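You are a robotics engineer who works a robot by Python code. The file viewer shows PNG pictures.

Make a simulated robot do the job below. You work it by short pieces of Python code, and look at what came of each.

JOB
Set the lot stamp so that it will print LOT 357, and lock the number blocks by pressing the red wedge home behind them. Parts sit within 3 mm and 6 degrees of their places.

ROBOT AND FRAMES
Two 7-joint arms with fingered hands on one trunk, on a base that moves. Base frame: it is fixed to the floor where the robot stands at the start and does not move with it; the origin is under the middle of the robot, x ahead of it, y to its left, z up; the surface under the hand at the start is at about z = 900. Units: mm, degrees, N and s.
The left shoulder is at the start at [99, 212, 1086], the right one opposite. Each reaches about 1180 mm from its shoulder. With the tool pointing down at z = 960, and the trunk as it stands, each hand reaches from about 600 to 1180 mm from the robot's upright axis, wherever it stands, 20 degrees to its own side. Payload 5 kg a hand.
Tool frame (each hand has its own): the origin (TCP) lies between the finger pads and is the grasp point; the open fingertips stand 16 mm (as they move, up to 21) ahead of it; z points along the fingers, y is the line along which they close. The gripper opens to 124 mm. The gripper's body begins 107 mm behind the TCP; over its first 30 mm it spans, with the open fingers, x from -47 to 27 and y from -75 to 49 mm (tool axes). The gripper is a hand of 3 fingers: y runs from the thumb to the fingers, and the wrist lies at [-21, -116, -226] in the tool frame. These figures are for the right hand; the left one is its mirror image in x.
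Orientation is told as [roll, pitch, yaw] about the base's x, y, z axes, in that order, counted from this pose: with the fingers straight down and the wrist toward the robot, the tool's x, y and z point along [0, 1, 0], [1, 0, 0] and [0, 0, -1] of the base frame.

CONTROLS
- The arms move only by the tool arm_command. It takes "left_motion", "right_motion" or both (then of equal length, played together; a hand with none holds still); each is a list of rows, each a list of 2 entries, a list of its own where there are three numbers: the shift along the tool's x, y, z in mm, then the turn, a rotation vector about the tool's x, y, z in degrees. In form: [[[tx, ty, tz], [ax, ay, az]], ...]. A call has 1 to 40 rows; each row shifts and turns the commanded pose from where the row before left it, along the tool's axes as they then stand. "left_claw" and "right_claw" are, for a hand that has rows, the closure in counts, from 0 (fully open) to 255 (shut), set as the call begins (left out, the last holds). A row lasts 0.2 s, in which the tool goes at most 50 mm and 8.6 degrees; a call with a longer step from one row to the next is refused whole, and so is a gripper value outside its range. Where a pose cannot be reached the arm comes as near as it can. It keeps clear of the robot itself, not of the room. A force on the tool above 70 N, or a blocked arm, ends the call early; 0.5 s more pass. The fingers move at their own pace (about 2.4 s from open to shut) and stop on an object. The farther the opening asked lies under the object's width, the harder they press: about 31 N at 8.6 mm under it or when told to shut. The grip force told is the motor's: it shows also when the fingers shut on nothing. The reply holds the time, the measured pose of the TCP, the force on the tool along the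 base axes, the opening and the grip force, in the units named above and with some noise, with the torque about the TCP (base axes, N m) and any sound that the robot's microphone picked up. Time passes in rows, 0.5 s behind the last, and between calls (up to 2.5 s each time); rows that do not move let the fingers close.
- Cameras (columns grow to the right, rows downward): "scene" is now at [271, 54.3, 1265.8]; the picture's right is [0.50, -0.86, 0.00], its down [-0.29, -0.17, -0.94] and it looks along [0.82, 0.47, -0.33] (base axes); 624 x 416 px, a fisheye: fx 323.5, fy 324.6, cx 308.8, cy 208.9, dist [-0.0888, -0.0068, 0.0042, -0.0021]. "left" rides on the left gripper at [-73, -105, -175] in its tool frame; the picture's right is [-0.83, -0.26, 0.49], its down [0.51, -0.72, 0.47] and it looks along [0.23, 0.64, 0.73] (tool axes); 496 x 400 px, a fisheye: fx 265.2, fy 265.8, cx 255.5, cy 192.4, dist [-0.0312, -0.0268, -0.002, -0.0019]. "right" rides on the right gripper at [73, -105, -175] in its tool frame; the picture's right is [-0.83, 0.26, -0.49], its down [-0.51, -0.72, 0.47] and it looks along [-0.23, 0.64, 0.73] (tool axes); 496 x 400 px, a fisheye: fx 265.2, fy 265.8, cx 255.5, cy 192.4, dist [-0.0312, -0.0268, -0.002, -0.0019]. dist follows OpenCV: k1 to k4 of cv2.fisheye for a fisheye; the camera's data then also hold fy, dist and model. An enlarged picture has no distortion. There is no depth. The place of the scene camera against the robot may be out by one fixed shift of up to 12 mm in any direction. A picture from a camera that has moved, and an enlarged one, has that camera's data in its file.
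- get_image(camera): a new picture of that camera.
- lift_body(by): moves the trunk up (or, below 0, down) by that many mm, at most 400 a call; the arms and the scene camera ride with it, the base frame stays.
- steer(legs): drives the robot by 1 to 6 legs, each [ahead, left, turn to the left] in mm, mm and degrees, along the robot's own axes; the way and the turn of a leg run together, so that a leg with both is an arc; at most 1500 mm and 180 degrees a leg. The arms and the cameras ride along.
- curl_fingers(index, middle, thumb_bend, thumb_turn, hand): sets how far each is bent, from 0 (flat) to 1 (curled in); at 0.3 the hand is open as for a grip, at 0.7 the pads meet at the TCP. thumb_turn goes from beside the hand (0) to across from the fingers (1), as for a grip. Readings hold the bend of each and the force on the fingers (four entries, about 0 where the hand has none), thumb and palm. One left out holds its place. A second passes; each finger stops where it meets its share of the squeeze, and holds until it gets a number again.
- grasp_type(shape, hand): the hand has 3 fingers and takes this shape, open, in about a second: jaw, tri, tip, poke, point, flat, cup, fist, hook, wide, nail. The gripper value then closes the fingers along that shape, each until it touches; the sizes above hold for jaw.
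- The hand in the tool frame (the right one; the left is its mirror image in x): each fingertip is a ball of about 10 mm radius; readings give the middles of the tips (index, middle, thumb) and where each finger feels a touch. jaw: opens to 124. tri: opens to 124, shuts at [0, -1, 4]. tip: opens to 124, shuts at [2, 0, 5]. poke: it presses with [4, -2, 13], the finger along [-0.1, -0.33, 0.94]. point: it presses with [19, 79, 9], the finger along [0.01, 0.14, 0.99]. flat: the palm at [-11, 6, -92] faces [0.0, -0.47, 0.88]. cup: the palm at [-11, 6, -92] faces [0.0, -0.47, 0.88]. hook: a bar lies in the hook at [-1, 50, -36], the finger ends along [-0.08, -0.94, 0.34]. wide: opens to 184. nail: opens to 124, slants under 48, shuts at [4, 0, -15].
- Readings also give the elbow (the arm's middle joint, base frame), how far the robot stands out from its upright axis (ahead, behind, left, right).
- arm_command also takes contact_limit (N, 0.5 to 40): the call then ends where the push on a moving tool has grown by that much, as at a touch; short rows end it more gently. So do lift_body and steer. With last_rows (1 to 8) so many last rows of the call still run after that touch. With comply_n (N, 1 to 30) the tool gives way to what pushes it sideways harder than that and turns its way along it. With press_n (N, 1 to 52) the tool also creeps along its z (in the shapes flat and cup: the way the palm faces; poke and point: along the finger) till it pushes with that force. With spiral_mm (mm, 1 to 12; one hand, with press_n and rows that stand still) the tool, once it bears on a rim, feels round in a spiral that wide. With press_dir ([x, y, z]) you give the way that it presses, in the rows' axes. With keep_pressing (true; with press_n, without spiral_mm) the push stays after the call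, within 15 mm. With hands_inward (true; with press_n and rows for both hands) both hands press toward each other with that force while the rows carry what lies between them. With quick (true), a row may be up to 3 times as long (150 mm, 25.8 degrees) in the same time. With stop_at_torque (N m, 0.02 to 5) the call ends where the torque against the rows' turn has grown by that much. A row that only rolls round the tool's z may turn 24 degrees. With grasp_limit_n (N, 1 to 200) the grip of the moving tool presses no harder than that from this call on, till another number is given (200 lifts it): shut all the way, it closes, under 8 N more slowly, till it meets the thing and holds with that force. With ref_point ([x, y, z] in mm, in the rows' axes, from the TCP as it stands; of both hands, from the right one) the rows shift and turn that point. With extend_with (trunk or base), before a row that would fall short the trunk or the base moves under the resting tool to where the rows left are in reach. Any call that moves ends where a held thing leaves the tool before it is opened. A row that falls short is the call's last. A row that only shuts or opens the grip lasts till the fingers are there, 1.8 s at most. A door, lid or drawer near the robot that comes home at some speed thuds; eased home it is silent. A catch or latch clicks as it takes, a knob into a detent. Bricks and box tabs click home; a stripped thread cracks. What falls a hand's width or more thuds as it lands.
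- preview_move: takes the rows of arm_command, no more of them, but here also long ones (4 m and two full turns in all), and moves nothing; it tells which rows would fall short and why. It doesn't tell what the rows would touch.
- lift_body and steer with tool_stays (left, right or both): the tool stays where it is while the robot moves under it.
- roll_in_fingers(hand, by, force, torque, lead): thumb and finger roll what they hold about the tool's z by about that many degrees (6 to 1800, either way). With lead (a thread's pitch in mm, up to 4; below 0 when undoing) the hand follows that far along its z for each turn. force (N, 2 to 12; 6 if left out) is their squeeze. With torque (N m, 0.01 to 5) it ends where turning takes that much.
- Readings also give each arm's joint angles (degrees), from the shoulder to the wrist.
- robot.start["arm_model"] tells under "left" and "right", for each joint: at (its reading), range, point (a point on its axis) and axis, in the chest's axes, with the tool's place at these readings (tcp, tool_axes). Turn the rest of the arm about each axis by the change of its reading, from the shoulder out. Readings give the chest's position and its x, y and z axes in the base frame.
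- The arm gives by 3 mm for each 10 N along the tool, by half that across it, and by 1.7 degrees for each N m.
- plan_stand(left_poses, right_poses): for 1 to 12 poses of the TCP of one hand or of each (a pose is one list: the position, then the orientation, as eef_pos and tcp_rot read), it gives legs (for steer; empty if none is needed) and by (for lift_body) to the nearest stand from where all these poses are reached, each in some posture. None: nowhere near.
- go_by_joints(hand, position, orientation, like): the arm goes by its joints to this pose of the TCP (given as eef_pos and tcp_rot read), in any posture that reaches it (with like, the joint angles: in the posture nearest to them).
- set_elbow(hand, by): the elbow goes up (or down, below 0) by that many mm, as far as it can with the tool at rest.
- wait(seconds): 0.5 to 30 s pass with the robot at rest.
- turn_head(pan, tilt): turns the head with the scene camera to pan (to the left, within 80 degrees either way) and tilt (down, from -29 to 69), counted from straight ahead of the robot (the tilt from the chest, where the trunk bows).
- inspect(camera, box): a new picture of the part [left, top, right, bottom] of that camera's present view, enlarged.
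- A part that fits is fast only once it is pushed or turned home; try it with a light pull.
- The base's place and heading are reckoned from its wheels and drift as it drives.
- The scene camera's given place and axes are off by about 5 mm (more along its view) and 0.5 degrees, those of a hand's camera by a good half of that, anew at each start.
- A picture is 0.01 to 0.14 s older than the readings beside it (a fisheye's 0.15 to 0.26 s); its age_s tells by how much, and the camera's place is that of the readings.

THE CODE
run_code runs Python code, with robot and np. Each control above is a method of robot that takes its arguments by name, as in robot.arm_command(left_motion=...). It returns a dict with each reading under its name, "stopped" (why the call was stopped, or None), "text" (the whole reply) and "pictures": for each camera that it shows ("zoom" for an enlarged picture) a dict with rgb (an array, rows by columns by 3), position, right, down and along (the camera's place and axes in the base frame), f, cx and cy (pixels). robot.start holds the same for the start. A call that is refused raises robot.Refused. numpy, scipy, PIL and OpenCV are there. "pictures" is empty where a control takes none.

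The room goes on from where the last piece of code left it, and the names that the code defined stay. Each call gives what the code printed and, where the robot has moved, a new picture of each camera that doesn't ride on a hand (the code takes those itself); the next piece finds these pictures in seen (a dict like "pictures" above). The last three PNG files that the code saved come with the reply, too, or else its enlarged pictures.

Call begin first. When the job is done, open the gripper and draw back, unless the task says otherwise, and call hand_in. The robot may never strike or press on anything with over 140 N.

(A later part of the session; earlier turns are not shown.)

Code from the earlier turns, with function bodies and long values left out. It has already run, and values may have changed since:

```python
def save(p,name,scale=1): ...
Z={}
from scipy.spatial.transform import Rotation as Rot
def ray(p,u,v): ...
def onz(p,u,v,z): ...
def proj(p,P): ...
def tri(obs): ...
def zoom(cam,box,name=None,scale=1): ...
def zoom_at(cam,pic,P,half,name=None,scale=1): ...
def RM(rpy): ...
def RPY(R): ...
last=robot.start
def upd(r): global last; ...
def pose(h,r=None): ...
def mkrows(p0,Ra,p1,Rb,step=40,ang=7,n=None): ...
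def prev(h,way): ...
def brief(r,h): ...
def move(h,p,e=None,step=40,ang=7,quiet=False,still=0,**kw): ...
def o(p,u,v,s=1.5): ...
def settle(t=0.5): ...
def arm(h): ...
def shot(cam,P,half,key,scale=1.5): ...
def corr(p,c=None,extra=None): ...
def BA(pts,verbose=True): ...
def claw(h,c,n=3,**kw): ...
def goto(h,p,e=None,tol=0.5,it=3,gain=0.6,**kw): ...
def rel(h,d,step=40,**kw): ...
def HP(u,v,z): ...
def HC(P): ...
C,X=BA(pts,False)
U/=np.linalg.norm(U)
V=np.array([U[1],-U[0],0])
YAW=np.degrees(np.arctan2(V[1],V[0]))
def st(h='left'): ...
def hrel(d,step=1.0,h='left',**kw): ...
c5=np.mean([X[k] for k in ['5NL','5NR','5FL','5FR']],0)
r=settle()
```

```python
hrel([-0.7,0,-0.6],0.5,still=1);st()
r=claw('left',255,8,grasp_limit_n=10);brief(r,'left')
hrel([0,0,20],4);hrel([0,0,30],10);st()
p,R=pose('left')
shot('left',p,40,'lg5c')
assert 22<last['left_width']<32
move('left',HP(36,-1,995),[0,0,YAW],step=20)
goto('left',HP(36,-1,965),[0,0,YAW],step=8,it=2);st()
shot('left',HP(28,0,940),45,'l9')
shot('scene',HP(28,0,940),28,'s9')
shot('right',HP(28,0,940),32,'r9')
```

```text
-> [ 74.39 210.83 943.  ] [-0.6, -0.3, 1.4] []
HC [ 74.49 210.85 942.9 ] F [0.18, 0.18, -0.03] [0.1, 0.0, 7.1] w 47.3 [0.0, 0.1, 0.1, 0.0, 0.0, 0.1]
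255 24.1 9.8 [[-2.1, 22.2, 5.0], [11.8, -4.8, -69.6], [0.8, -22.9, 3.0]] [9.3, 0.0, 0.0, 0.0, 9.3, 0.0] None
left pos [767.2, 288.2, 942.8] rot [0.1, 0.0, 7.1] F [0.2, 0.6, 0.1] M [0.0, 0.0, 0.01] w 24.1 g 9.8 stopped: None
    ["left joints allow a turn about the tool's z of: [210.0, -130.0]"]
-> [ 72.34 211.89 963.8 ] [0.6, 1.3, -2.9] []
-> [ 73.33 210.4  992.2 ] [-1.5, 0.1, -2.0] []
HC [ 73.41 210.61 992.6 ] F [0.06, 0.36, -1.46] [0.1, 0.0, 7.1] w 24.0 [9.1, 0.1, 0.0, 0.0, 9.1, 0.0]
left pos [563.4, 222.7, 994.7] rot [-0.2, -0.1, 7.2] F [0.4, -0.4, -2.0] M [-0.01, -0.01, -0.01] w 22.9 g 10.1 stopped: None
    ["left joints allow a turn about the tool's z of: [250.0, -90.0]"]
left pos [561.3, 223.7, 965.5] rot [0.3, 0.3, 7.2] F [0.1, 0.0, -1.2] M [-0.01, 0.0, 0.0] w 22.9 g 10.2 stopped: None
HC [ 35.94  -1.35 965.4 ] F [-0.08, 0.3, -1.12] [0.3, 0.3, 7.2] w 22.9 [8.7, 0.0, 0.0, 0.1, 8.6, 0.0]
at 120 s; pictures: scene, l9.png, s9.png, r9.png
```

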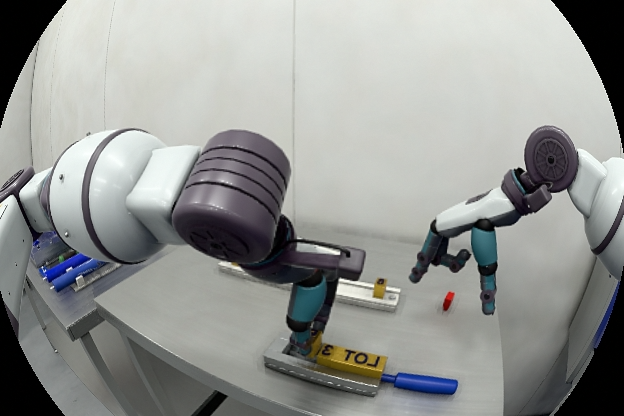

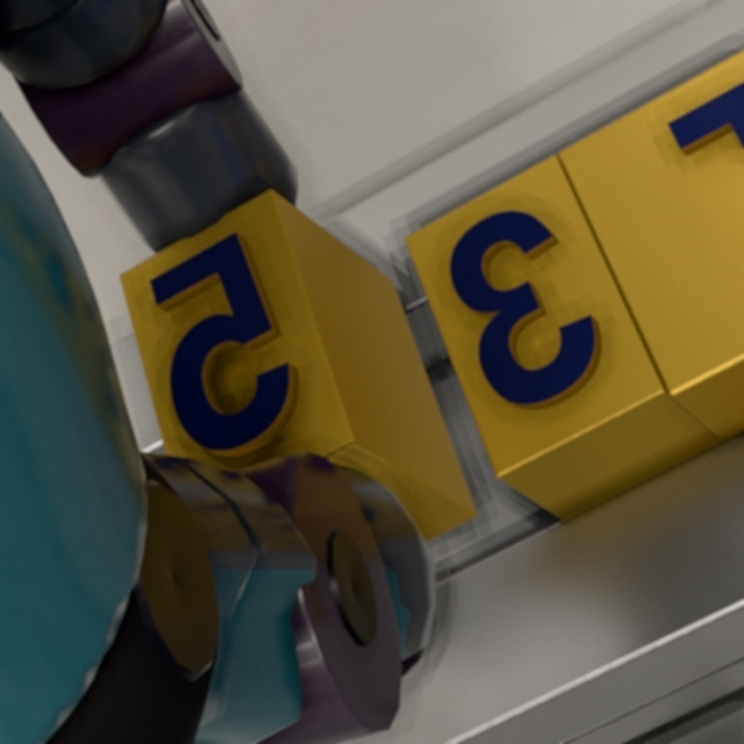

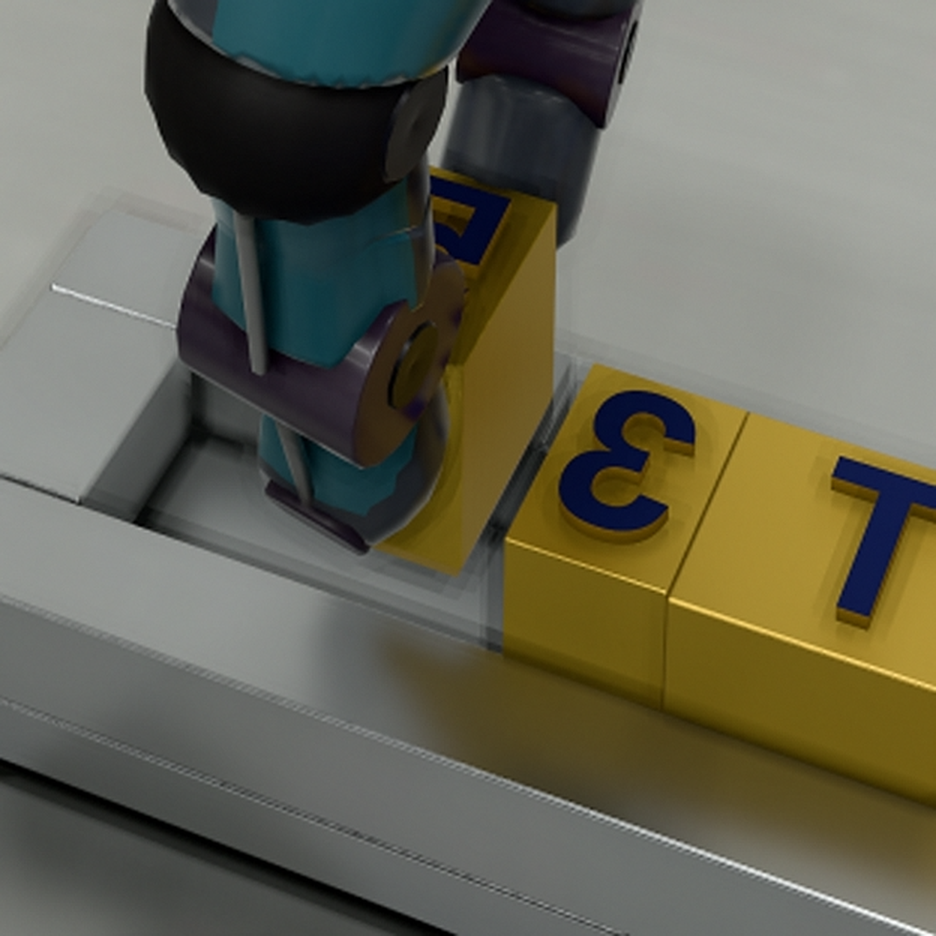

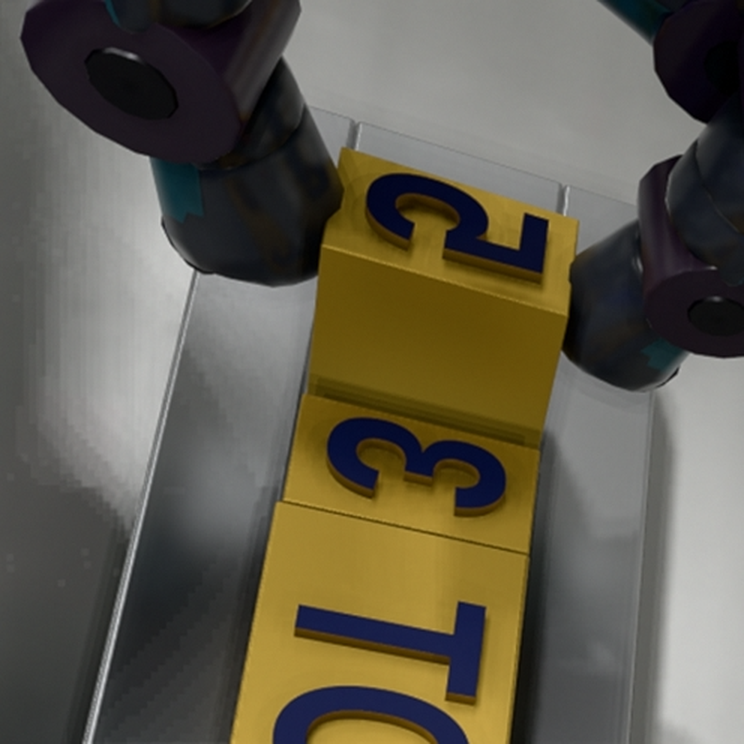

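```python
def T(*obs):
    P,e=tri([(corr(p),u,v) for p,u,v in obs]);return HC(P),np.abs(e).max()
a=Z['l9'];s=Z['s9'];b=Z['r9']
print('tFR',T(o(a,272,188),o(s,555,204),o(b,567,315)))
print('tNR',T(o(a,353,441),o(b,322,246)))
print('tFL',T(o(a,121,276),o(b,578,221)))
print('bFR',T(o(a,397,289),o(s,553,400)))
print('bNR',T(o(a,477,516),o(s,461,575)))
print('3FL',T(o(a,406,237),o(s,593,363),o(b,540,448)))
print('3NL',T(o(a,497,477),o(s,505,538),o(b,302,394)))
```

```text
tFR (array([ 25.74,  15.98, 966.55]), np.float64(2.3))
tNR (array([ 25.8 , -13.69, 967.22]), np.float64(1.7))
tFL (array([ 45.28,  16.06, 966.66]), np.float64(2.2))
bFR (array([ 24.86,  13.77, 938.38]), np.float64(0.0))
bNR (array([ 26.07, -13.42, 935.9 ]), np.float64(0.5))
3FL (array([ 20.24,  15.51, 944.93]), np.float64(2.9))
3NL (array([ 20.12, -14.3 , 944.89]), np.float64(1.4))
at 120 s; pictures: none, as the robot has not moved
```

```python
r=hrel([-0.5,-0.5,-19.3],1.0,contact_limit=3,still=1);st()
if not r['stopped']:
    hrel([-6.5,0,0],0.5,contact_limit=2);st()
shot('left',HP(28,0,940),45,'l9')
shot('scene',HP(28,0,940),28,'s9')
shot('right',HP(28,0,940),32,'r9')
```

```text
-> [ 36.88  -0.83 955.3 ] [0.7, 0.0, -1.9] ["stopped in row 11 (left hand): the force on the tool changed by as much as was asked; the commanded pose now lies on the row's line, as far along as the tool got"]
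HC [ 36.88  -0.83 955.3 ] F [1.06, 0.23, -1.06] [0.3, 0.3, 7.2] w 24.0 [9.5, 0.0, 0.1, 0.0, 8.6, 0.1]
at 124 s; pictures: scene, l9.png, s9.png, r9.png
```

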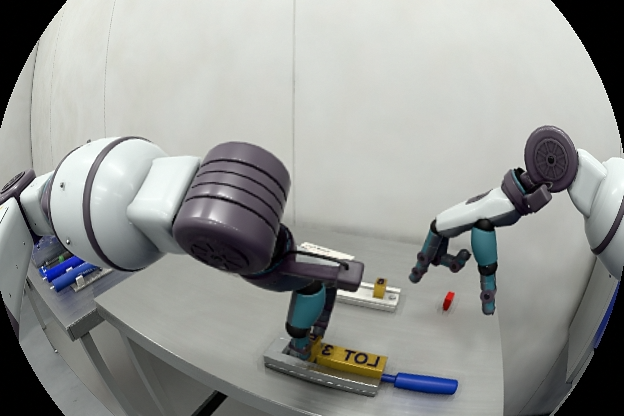

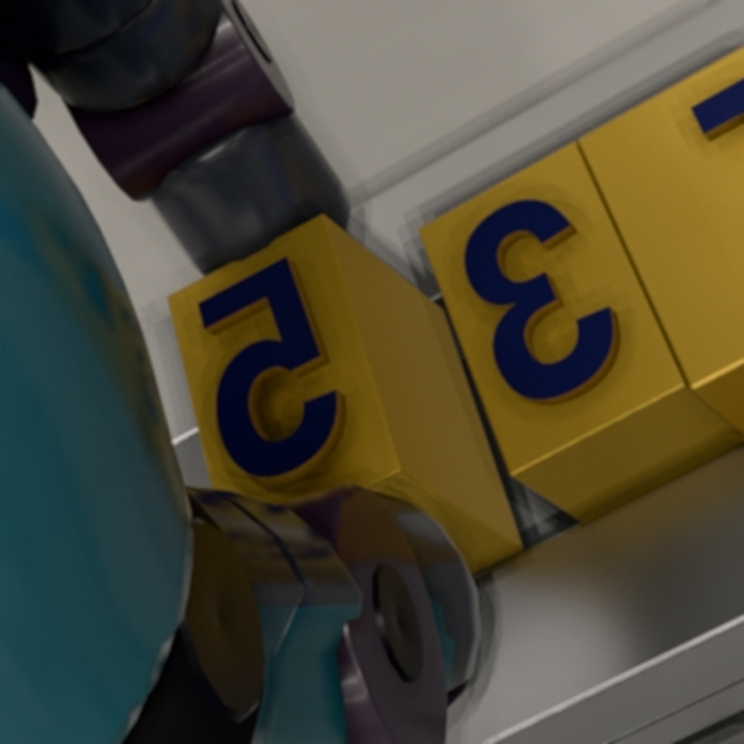

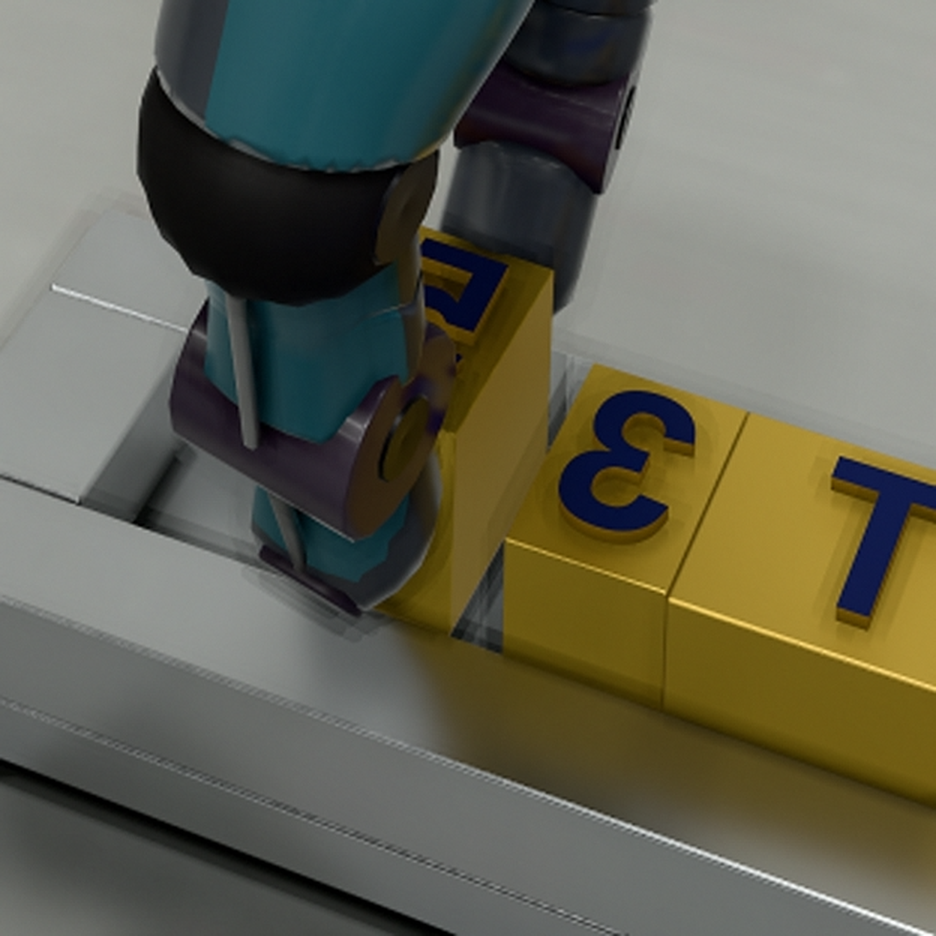

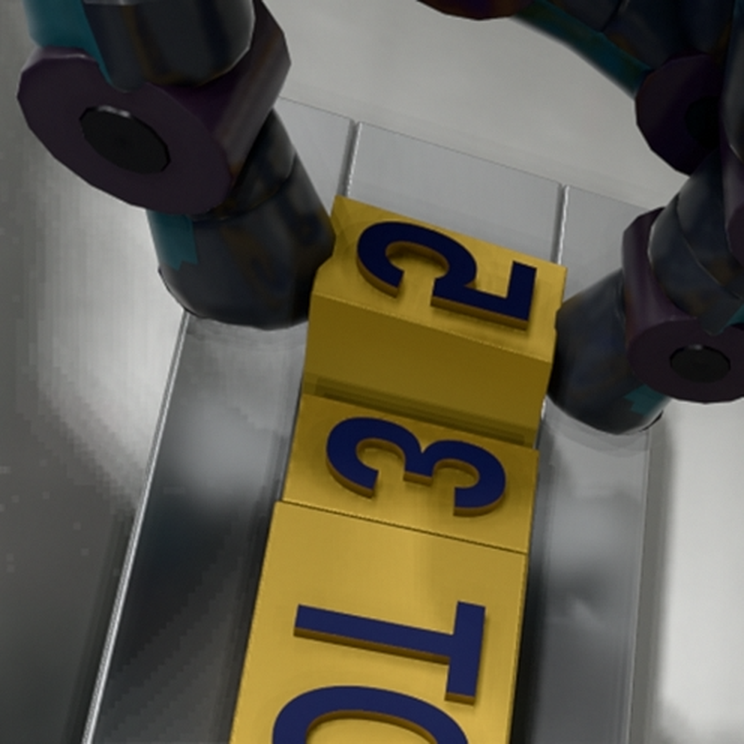

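```python
r=hrel([-0.5,0.4,-9.3],0.7,contact_limit=4,still=1);st()
if not r['stopped']:
    hrel([-7.5,0,0],0.5,contact_limit=2.5);st()
shot('left',HP(28,0,940),45,'l9')
shot('scene',HP(28,0,940),28,'s9')
shot('right',HP(28,0,940),32,'r9')
```

```text
-> [ 35.72   0.34 946.9 ] [0.2, -0.3, -1.1] []
HC [ 35.72   0.34 946.9 ] F [-0.52, 0.14, -1.66] [0.3, 0.3, 7.2] w 24.3 [8.7, 0.0, 0.0, 0.1, 9.2, 0.0]
-> [ 30.06  -1.08 945.8 ] [0.1, 0.7, -1.9] ["stopped in row 15 (left hand): the force on the tool changed by as much as was asked; the commanded pose now lies on the row's line, as far along as the tool got"]
HC [ 29.96  -1.09 945.7 ] F [0.2, 2.04, -0.79] [0.3, 0.3, 7.2] w 24.3 [9.0, 0.0, 0.1, 0.1, 9.1, 0.0]
at 131 s; pictures: scene, l9.png, s9.png, r9.png
```

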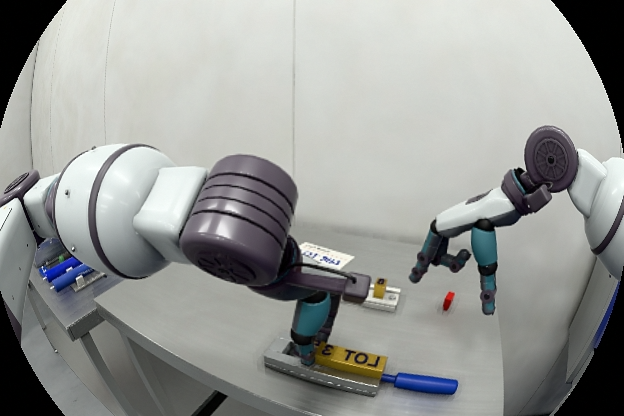

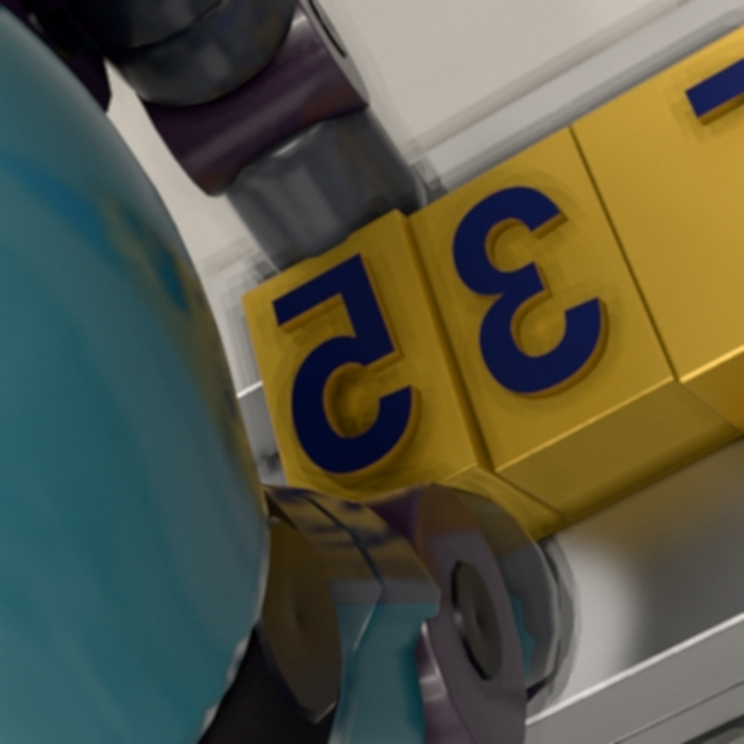

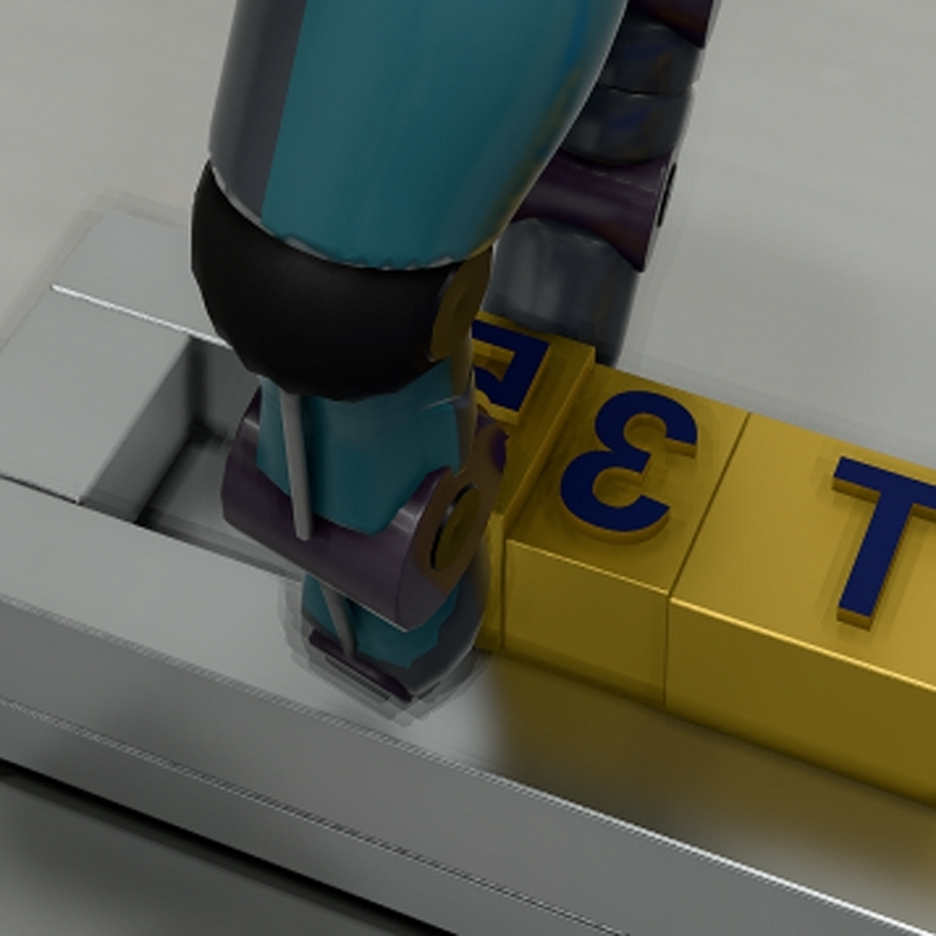

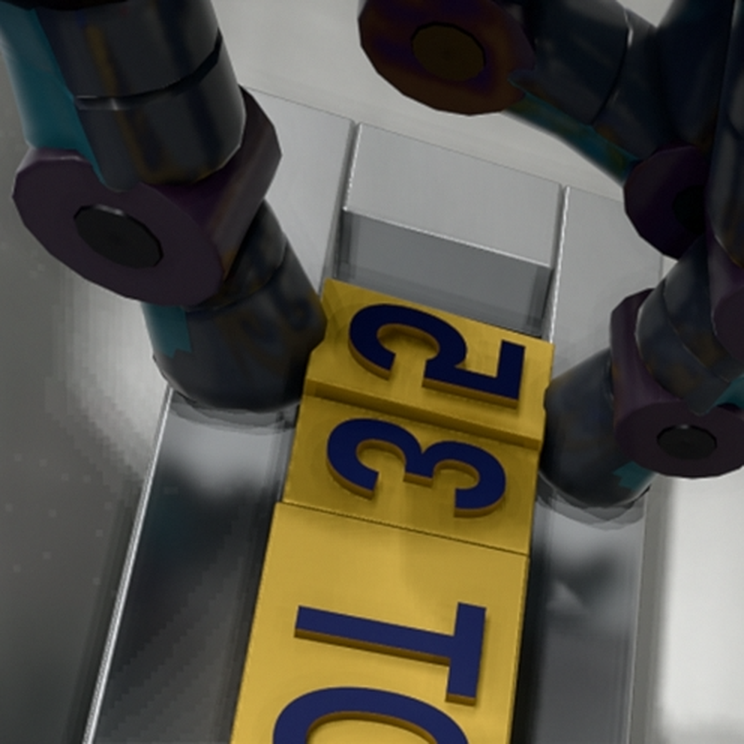

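```python
hrel([0.3,0,-1.2],0.5,contact_limit=3)
r=claw('left',190,3);r=claw('left',153,3);brief(r,'left')
hrel([0,0,25],5);hrel([0,0,35],15);st()
shot('scene',HP(28,0,940),28,'s10')
d=Z['d'];a=Z['l0']
q=[tri([(corr(p),u,v) for p,u,v in ob]) for ob in [[o(d,490,403),o(a,134,598)],[o(d,577,422),o(a,192,555)],[o(d,640,364),o(a,122,484)],[o(d,556,349),o(a,64,524)]]]
for x in q: print(x)
c7=np.mean([x[0] for x in q],0);c7[2]=944.7;print(c7)
move('left',[c7[0],c7[1],1000],[0,0,7.2],step=30);arm('left')
goto('left',[c7[0],c7[1],968],[0,0,7.2],step=10,it=2)
shot('left',c7,40,'lg7')
```

```text
-> [ 30.16  -1.06 945.3 ] [-0.6, 0.6, -1.6] []
190 30.0 0.2 [[-1.6, 25.4, 6.2], [12.6, -5.7, -58.1], [-0.1, -26.7, 4.2]] [0.1, 0.0, 0.0, 0.1, 0.0, 0.0] None
153 48.8 0.0 [[0.0, 34.3, 4.5], [12.0, -5.0, -56.5], [0.1, -35.1, 3.8]] [0.0, 0.0, 0.0, 0.0, 0.0, 0.1] None
left pos [562.3, 217.8, 945.7] rot [0.3, 0.3, 7.2] F [0.1, -0.4, -0.8] M [0.02, -0.01, -0.02] w 48.8 g 0.0 stopped: None
    ["left joints allow a turn about the tool's z of: [250.0, -90.0]"]
-> [ 29.76  -0.31 970.2 ] [0.2, -0.5, 0.6] []
-> [  28.8    -0.73 1004.3 ] [-0.2, 0.2, -0.8] []
HC [  29.01   -0.8  1004.2 ] F [-0.34, 0.12, 0.28] [0.3, 0.3, 7.2] w 48.6 [0.0, 0.1, 0.0, 0.1, 0.0, 0.0]
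(array([734.7 , 431.18, 946.55]), [array([-0.2,  0.1]), array([ 0. , -0.1])])
(array([738.48, 411.88, 945.69]), [array([-0.2,  0.1]), array([ 0. , -0.1])])
(array([767.11, 415.75, 945.39]), [array([ 1.5, -0.9]), array([-0.1,  1.2])])
(array([764.49, 435.58, 945.07]), [array([ 2.2, -1.3]), array([-0.2,  1.8])])
[751.19 423.6  944.7 ]
left pos [751.6, 424.4, 1003.2] rot [0.0, 0.1, 7.1] F [-0.4, -0.3, 0.6] M [0.01, 0.02, 0.01] w 48.6 g 0.2 stopped: None
    ["left joints allow a turn about the tool's z of: [190.0, -140.0]"]
[141.4, 73.0, -91.2, 108.5, 73.4, -74.3, 44.4] [266.9, 658.6, 1136.2] [82.3, 0.2, 1103.5]
left pos [751.0, 423.6, 967.4] rot [0.0, -0.1, 7.2] F [0.3, -0.7, 0.6] M [-0.01, 0.0, -0.03] w 48.6 g 0.1 stopped: None
at 144 s; pictures: scene, s10.png, lg7.png
```

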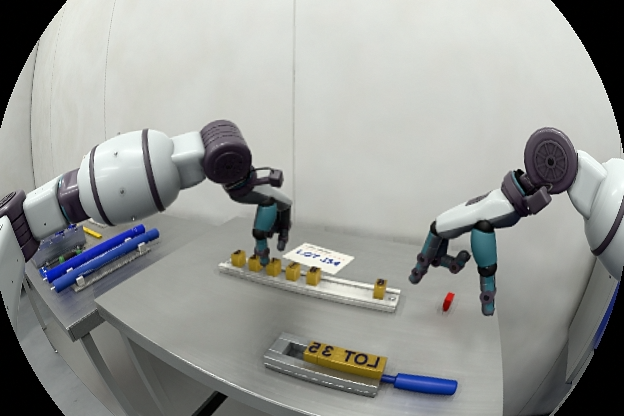

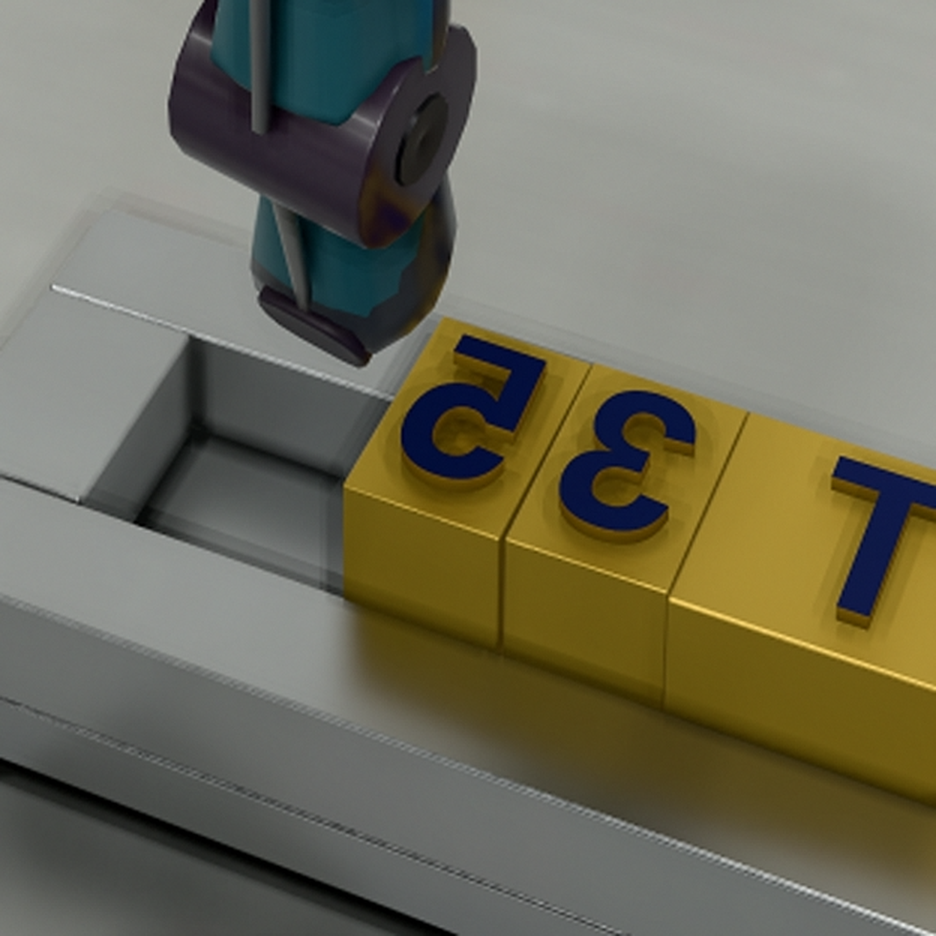

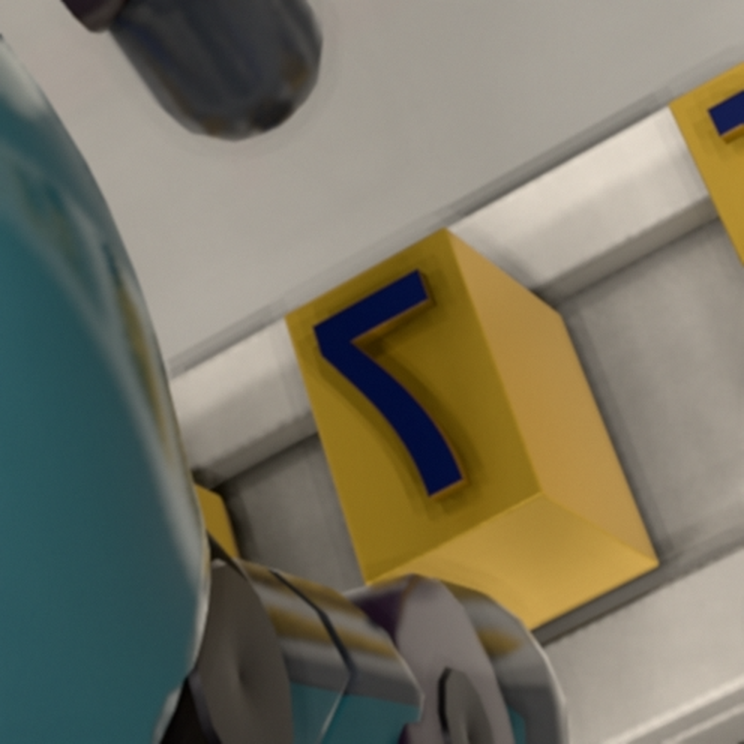

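```python
a=Z['lg7']
q=np.array([onz(corr(a),*o(a,*uv)[1:],944.7) for uv in [(367,584),(541,491),(446,227),(285,318)]]);print(q)
c7=q.mean(0);print(c7)
assert np.linalg.norm(c7-pose('left')[0]*[1,1,0]-[0,0,944.7])<3
r=move('left',[c7[0],c7[1],943.3],None,step=3,contact_limit=3,still=1);r=settle();brief(r,'left')
r=claw('left',255,8,grasp_limit_n=10);brief(r,'left')
hrel([0,0,20],4);hrel([0,0,30],10);st()
assert 21<last['left_width']<32
move('left',HP(57,-0.7,995),[0,0,YAW],step=20)
goto('left',HP(57,-0.7,965),[0,0,YAW],step=8,it=2);st()
shot('left',HP(48,0,940),45,'l11')
shot('scene',HP(48,0,940),28,'s11')
shot('right',HP(48,0,940),32,'r11')
```

```text
[[736.31 431.95 944.7 ]
 [739.1  412.63 944.7 ]
 [768.15 416.09 944.7 ]
 [765.42 435.74 944.7 ]]
[752.25 424.1  944.7 ]
left pos [752.5, 423.9, 942.0] rot [0.0, -0.1, 7.2] F [-0.1, -0.7, -0.2] M [-0.02, -0.02, 0.02] w 48.6 g 0.0 stopped: None
    ["left joints allow a turn about the tool's z of: [200.0, -140.0]"]
left pos [752.4, 423.7, 942.3] rot [0.0, -0.1, 7.2] F [0.1, 0.4, 0.4] M [0.04, 0.01, 0.01] w 48.6 g 0.0 stopped: None
255 25.8 9.6 [[-2.3, 21.0, 4.4], [12.2, -3.0, -70.6], [-0.2, -24.9, 3.7]] [8.8, 0.0, 0.1, 0.1, 8.7, 0.0] None
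left pos [752.5, 423.8, 942.1] rot [0.0, -0.1, 7.2] F [0.3, -0.5, 0.1] M [-0.02, 0.02, -0.01] w 25.8 g 9.6 stopped: None
    ["left joints allow a turn about the tool's z of: [200.0, -140.0]"]
-> [211.2  212.77 961.8 ] [-0.2, -0.4, -1.4] []
-> [211.53 213.32 993.1 ] [-0.1, 0.3, -1.1] []
HC [211.47 213.01 993.3 ] F [0.3, -0.14, -1.47] [0.0, -0.1, 7.2] w 25.6 [8.6, 0.1, 0.0, 0.0, 8.6, 0.0]
left pos [555.9, 245.9, 996.8] rot [-0.1, -0.3, 7.0] F [-0.3, -0.3, -2.2] M [0.0, -0.02, -0.04] w 26.6 g 9.9 stopped: None
    ["left joints allow a turn about the tool's z of: [240.0, -90.0]"]
left pos [558.7, 244.7, 964.3] rot [0.1, 0.3, 7.1] F [0.2, -0.7, -2.2] M [-0.03, 0.03, 0.02] w 26.6 g 9.9 stopped: None
HC [ 57.1   -1.33 964.3 ] F [0.01, 0.08, -1.81] [0.1, 0.2, 7.1] w 26.6 [8.9, 0.0, 0.0, 0.0, 8.8, 0.0]
at 160 s; pictures: scene, l11.png, s11.png, r11.png
```

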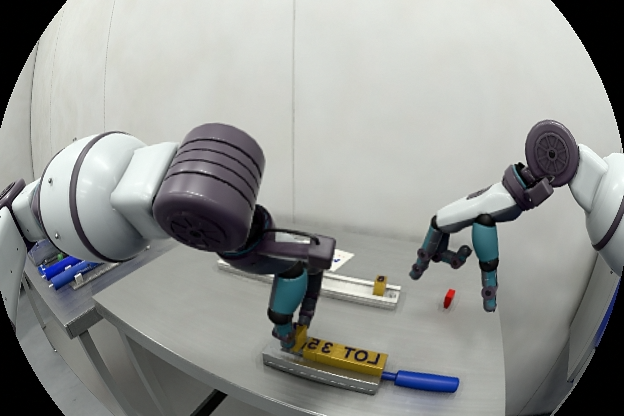

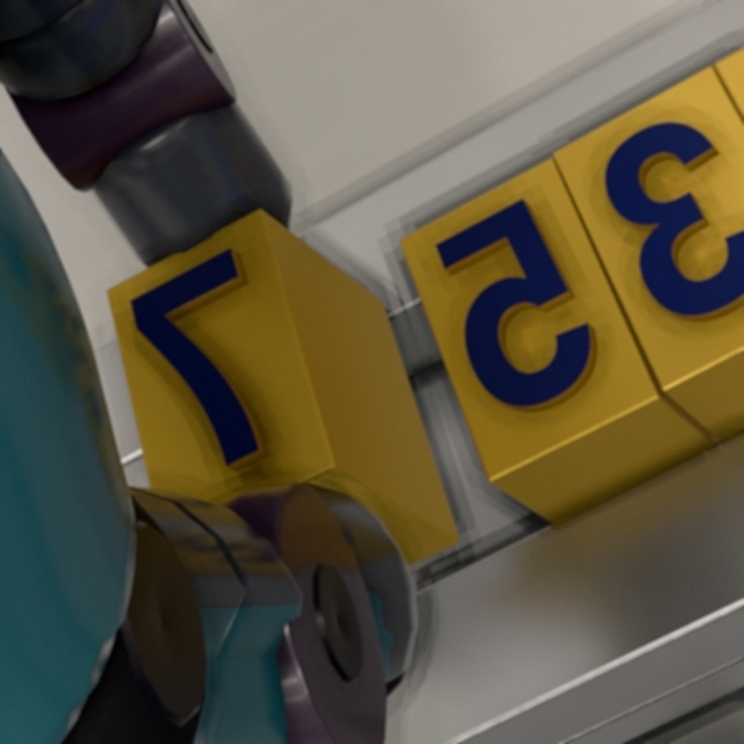

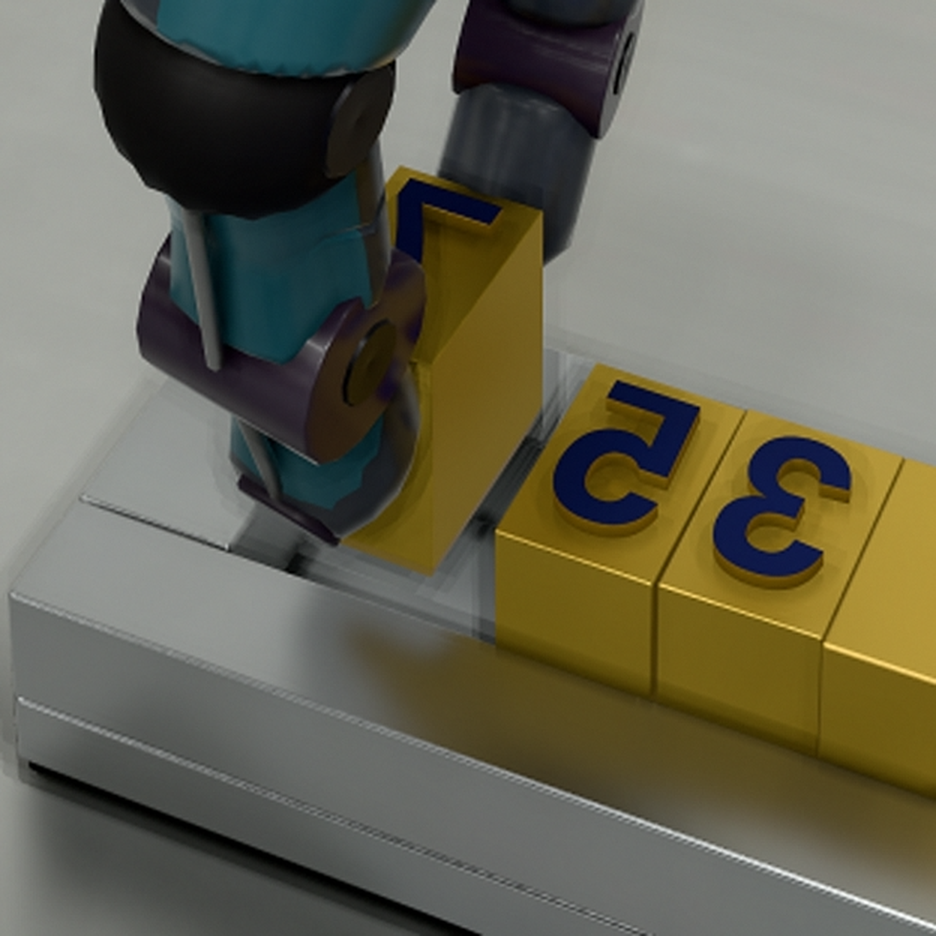

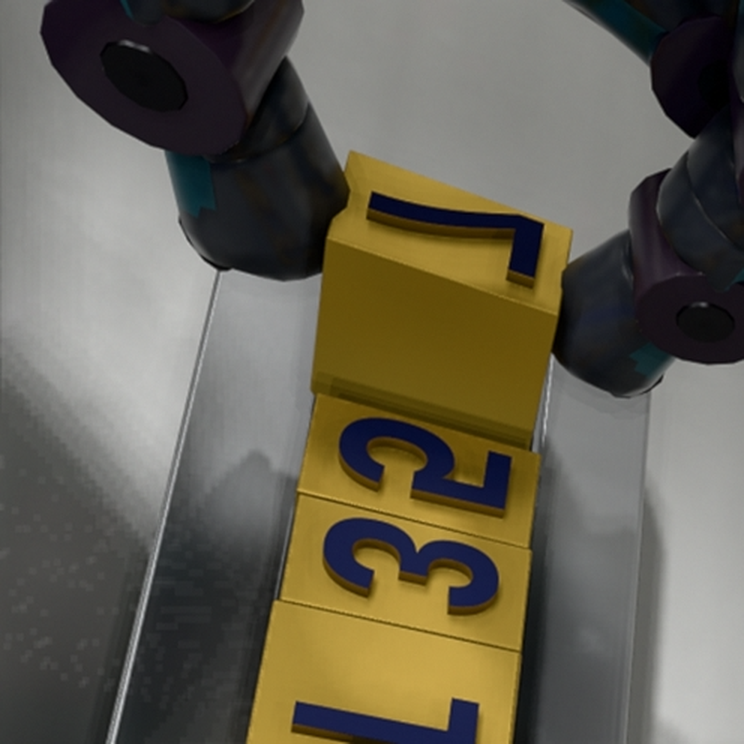

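```python
a=Z['l11'];s=Z['s11'];b=Z['r11']
print('tFR',T(o(a,261,208),o(s,542,210),o(b,558,313)))
print('tNR',T(o(a,335,468),o(b,329,237),o(s,430,365)))
print('tFL',T(o(a,107,292),o(b,572,229),o(s,399,166)))
print('bFR',T(o(a,383,305),o(s,542,410),o(b,533,432)))
print('bNR',T(o(a,459,541),o(s,431,575),o(b,312,388)))
print('5FL',T(o(a,401,242),o(s,596,364),o(b,541,455)))
print('5NL',T(o(a,490,482),o(s,497,531),o(b,317,394)))
```

```text
tFR (array([ 47.44,  14.42, 966.3 ]), np.float64(2.6))
tNR (array([ 48.71, -15.14, 966.56]), np.float64(2.3))
tFL (array([ 67.29,  15.07, 965.89]), np.float64(2.2))
bFR (array([ 47.5 ,  12.96, 939.12]), np.float64(11.6))
bNR (array([ 48.71, -15.84, 937.3 ]), np.float64(5.9))
5FL (array([ 40.68,  15.44, 944.35]), np.float64(1.9))
5NL (array([ 40.8 , -14.44, 944.78]), np.float64(2.2))
at 160 s; pictures: none, as the robot has not moved
```

```python
p,R=pose('left')
Rn=Rot.from_euler('z',2.1,degrees=True).as_matrix()@Rot.from_rotvec(-1.2*U,degrees=True).as_matrix()@R
move('left',p-1.5*U+0.8*V,Rn,still=1);st()
z=pose('left')[0][2]
tv=-0.5-HC(pose('left')[0])[1]
r=hrel([0,tv,946.3-z],0.8,contact_limit=4,still=1);st()
shot('left',HP(48,0,940),45,'l11')
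shot('scene',HP(48,0,940),28,'s11')
shot('right',HP(48,0,940),32,'r11')
```

```text
left pos [561.2, 243.4, 964.2] rot [0.0, -0.9, 9.1] F [0.3, 0.2, -1.6] M [0.03, 0.01, -0.02] w 23.7 g 9.5 stopped: None
    ["left joints allow a turn about the tool's z of: [250.0, -90.0]"]
HC [ 55.71   0.91 964.2 ] F [-0.33, -0.18, -1.11] [0.0, -0.9, 9.1] w 23.5 [8.3, 0.1, 0.1, 0.0, 8.3, 0.0]
-> [ 54.09   1.72 951.2 ] [-1.4, -0.3, -1.3] []
HC [ 54.08   1.82 951.2 ] F [-2.37, -0.25, -0.87] [0.0, -0.8, 9.1] w 23.9 [7.5, 0.1, 0.1, 0.1, 10.1, 0.0]
at 166 s; pictures: scene, l11.png, s11.png, r11.png
```

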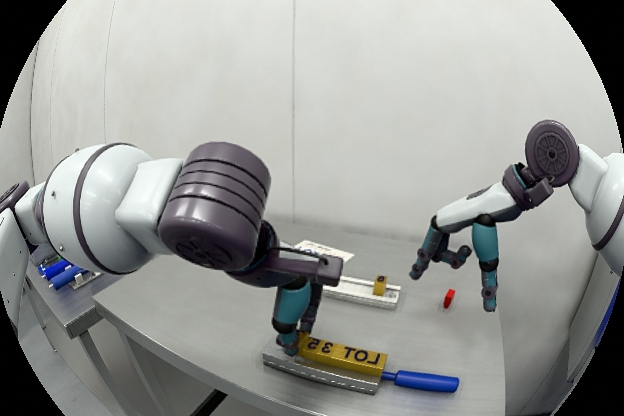

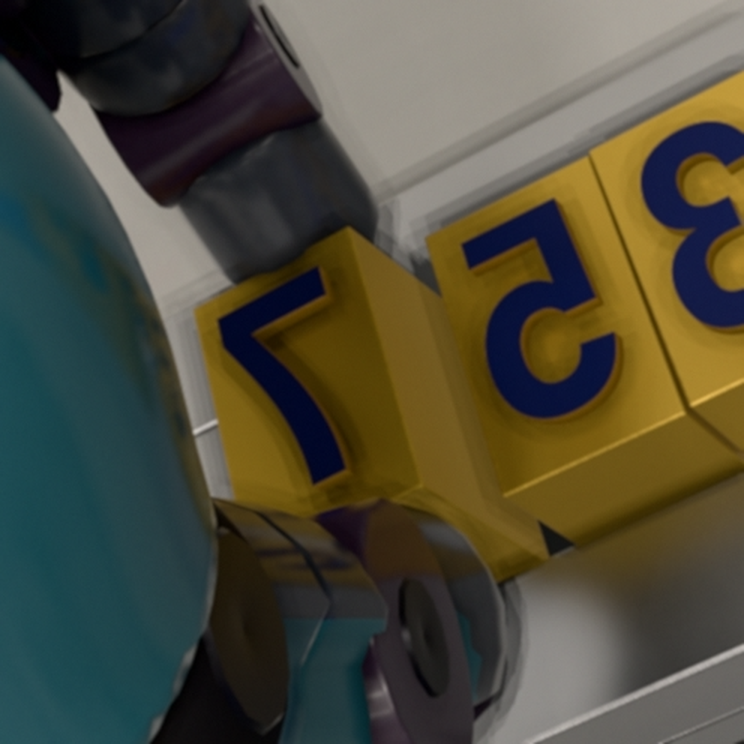

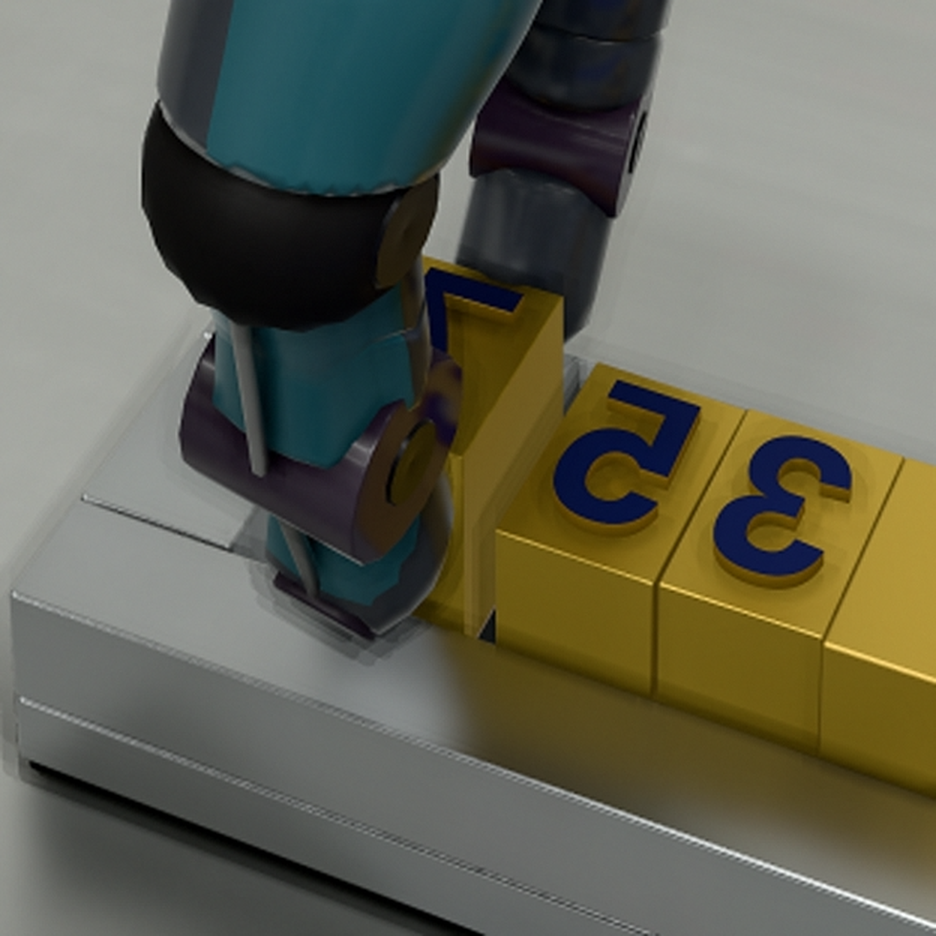

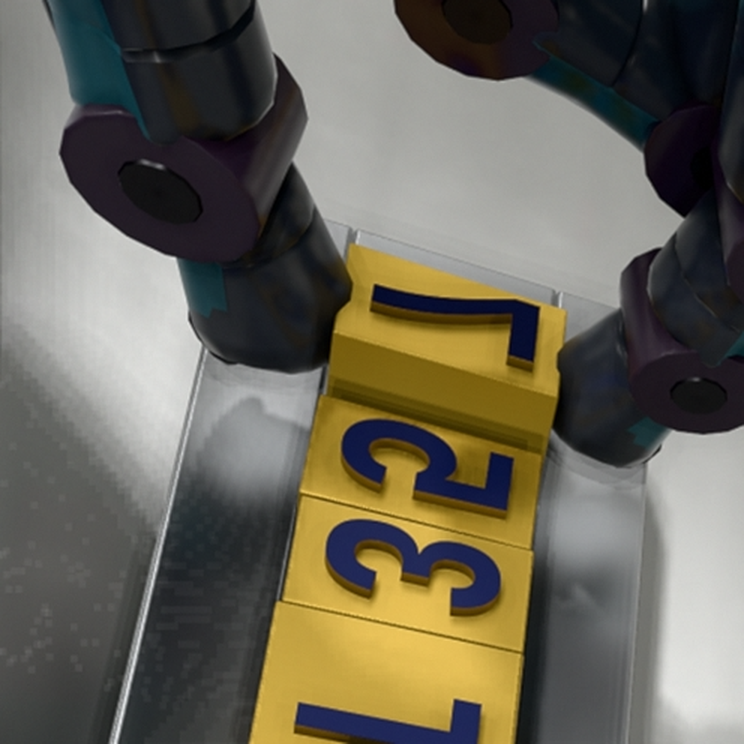

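```python
print(r['text'])
```

```text
time_s: 165.7
left_eef_pos: [562.1, 242.1, 951.2]
left_tcp_rot: [0.1, -0.8, 9.1]
left_wrist_force: [-1.4, -0.3, -1.3]
left_moment: [-0.02, 0.02, 0.05]
left_width: 23.9
left_grasp_force: 10.3
left_shape: tip
left_bend: [0.62, 1.0, 0.61, 1.0]
left_finger forces: [7.5, 0.0, 0.0, 0.1, 10.0, 0.0]
left_fingertips: [[-1.9, 20.2, 4.9], [12.2, -3.0, -70.6], [1.6, -24.9, 3.2]]
left_touch: [[-2.3, 12.8, 5.6], -, [0.3, -17.4, 4.2]]
left_joint angles: [140.2, 71.7, -88.7, 143.9, 66.9, -89.1, 80.6]
left_elbow: [280.8, 654.7, 1126.9]
left hand out of reach, approached as far as the arm can: row 18 (row 18: joint 4 at its end (1 is at the shoulder); short by 3.0 mm and 0.0 degrees)
right_eef_pos: [699.2, 59.7, 1008.0]
right_tcp_rot: [0.1, -0.3, 70.0]
right_wrist_force: [-0.2, -1.3, -0.2]
right_moment: [-0.01, -0.02, -0.01]
right_width: 118.9
right_grasp_force: 0.0
right_shape: tip
right_bend: [0.32, 0.93, 0.3, 0.97]
right_finger forces: [0.0, 0.1, 0.0, 0.0, 0.1, 0.0]
right_fingertips: [[0.5, 66.7, 3.8], [-12.6, -4.0, -56.6], [-0.5, -72.6, 2.1]]
right_joint angles: [126.6, 33.4, -71.9, 104.9, 93.8, -70.4, 2.3]
right_elbow: [518.2, -447.9, 1095.8]
left joints allow a turn about the tool's z of: [250.0, -90.0]
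trunk travel left (down, up): [-272.0, 292.0]
robot x, y, heading: [3.3, -1.8, 0.1]
stands out: [747.0, 298.0, 727.0, 532.0]
chest position: [83.6, 0.6, 1094.8]
chest axes: [[0.8058, 0.0, -0.5921], [0.0, 1.0, 0.0], [0.5921, 0.0, 0.8058]]
head pan, tilt: [30.2, 19.4]
at 166 s; pictures: none, as the robot has not moved
```

```python
def hrel(d,step=1.0,h='left',**kw):
    r=rel(h,d[0]*U+d[1]*V+np.array([0,0,d[2]]),step=step,quiet=True,**kw)
    ex=[l for l in r['text'].split('\n') if not l.startswith(('left_','right_','left joints','right joints','time_s','trunk','robot x','stands','chest','head'))]
    print('->',HC(pose(h)[0]),r[h+'_wrist_force'],ex);return r
hrel([0.5,0,18],2,contact_limit=6);st()
hrel([0,0,30],8);st()
r=upd(robot.steer(legs=[[-80,0,0]],tool_stays='both'));brief(r,'left');brief(r,'right');arm('left');print(r['robot x, y, heading'])
st()
```

```text
-> [ 54.9    1.72 968.1 ] [-0.5, 0.0, -1.9] []
HC [ 54.88   1.92 968.6 ] F [-0.1, -0.03, -1.42] [0.0, -0.8, 9.1] w 24.6 [8.9, 0.0, 0.0, 0.0, 8.7, 0.0]
-> [  54.85    1.31 1000.9 ] [0.8, -0.1, -1.5] []
HC [  54.83    1.51 1000.6 ] F [-0.05, -0.33, -1.9] [0.0, -0.9, 9.1] w 24.6 [8.9, 0.1, 0.1, 0.0, 8.9, 0.0]
left pos [566.1, 243.7, 998.8] rot [0.0, -0.8, 9.1] F [0.1, 0.4, -0.6] M [0.0, -0.01, 0.03] w 24.6 g 9.8 stopped: None
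right pos [703.1, 61.0, 1008.4] rot [0.2, -0.2, 70.0] F [0.3, 0.4, 0.5] M [0.02, 0.01, -0.01] w 118.9 g 0.1 stopped: None
[142.2, 65.7, -87.6, 131.4, 69.7, -88.2, 74.0] [241.5, 634.2, 1150.3] [6.3, 0.2, 1096.9]
[-80.6, 1.0, 0.1]
HC [ 55.21   5.69 998.8 ] F [0.21, 0.09, -1.5] [0.0, -0.9, 9.1] w 24.6 [8.9, 0.0, 0.1, 0.1, 8.9, 0.0]
at 174 s; pictures: scene
```

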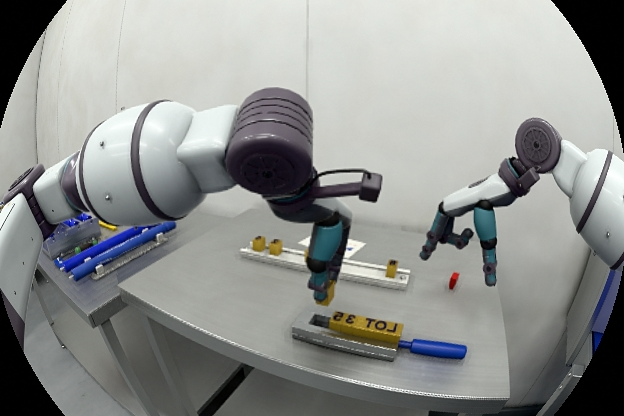

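```python
goto('left',HP(56,0,966),[0,-0.9,9.1],step=8,it=2);st();arm('left')
shot('left',HP(48,0,940),45,'l12')
shot('scene',HP(48,0,940),25,'s12')
shot('right',HP(48,0,940),32,'r12')
```

```text
left pos [561.1, 241.3, 967.4] rot [0.0, -0.9, 9.1] F [0.1, -0.2, -1.6] M [-0.02, -0.01, 0.04] w 25.6 g 10.0 stopped: None
HC [ 53.42   0.63 967.4 ] F [-0.1, -0.34, -1.65] [0.0, -0.9, 9.1] w 25.6 [8.5, 0.0, 0.1, 0.1, 8.4, 0.0]
[139.0, 66.6, -88.5, 133.4, 66.1, -86.7, 75.7] [240.6, 636.9, 1138.4] [6.1, 0.2, 1096.9]
at 178 s; pictures: scene, l12.png, s12.png, r12.png
```

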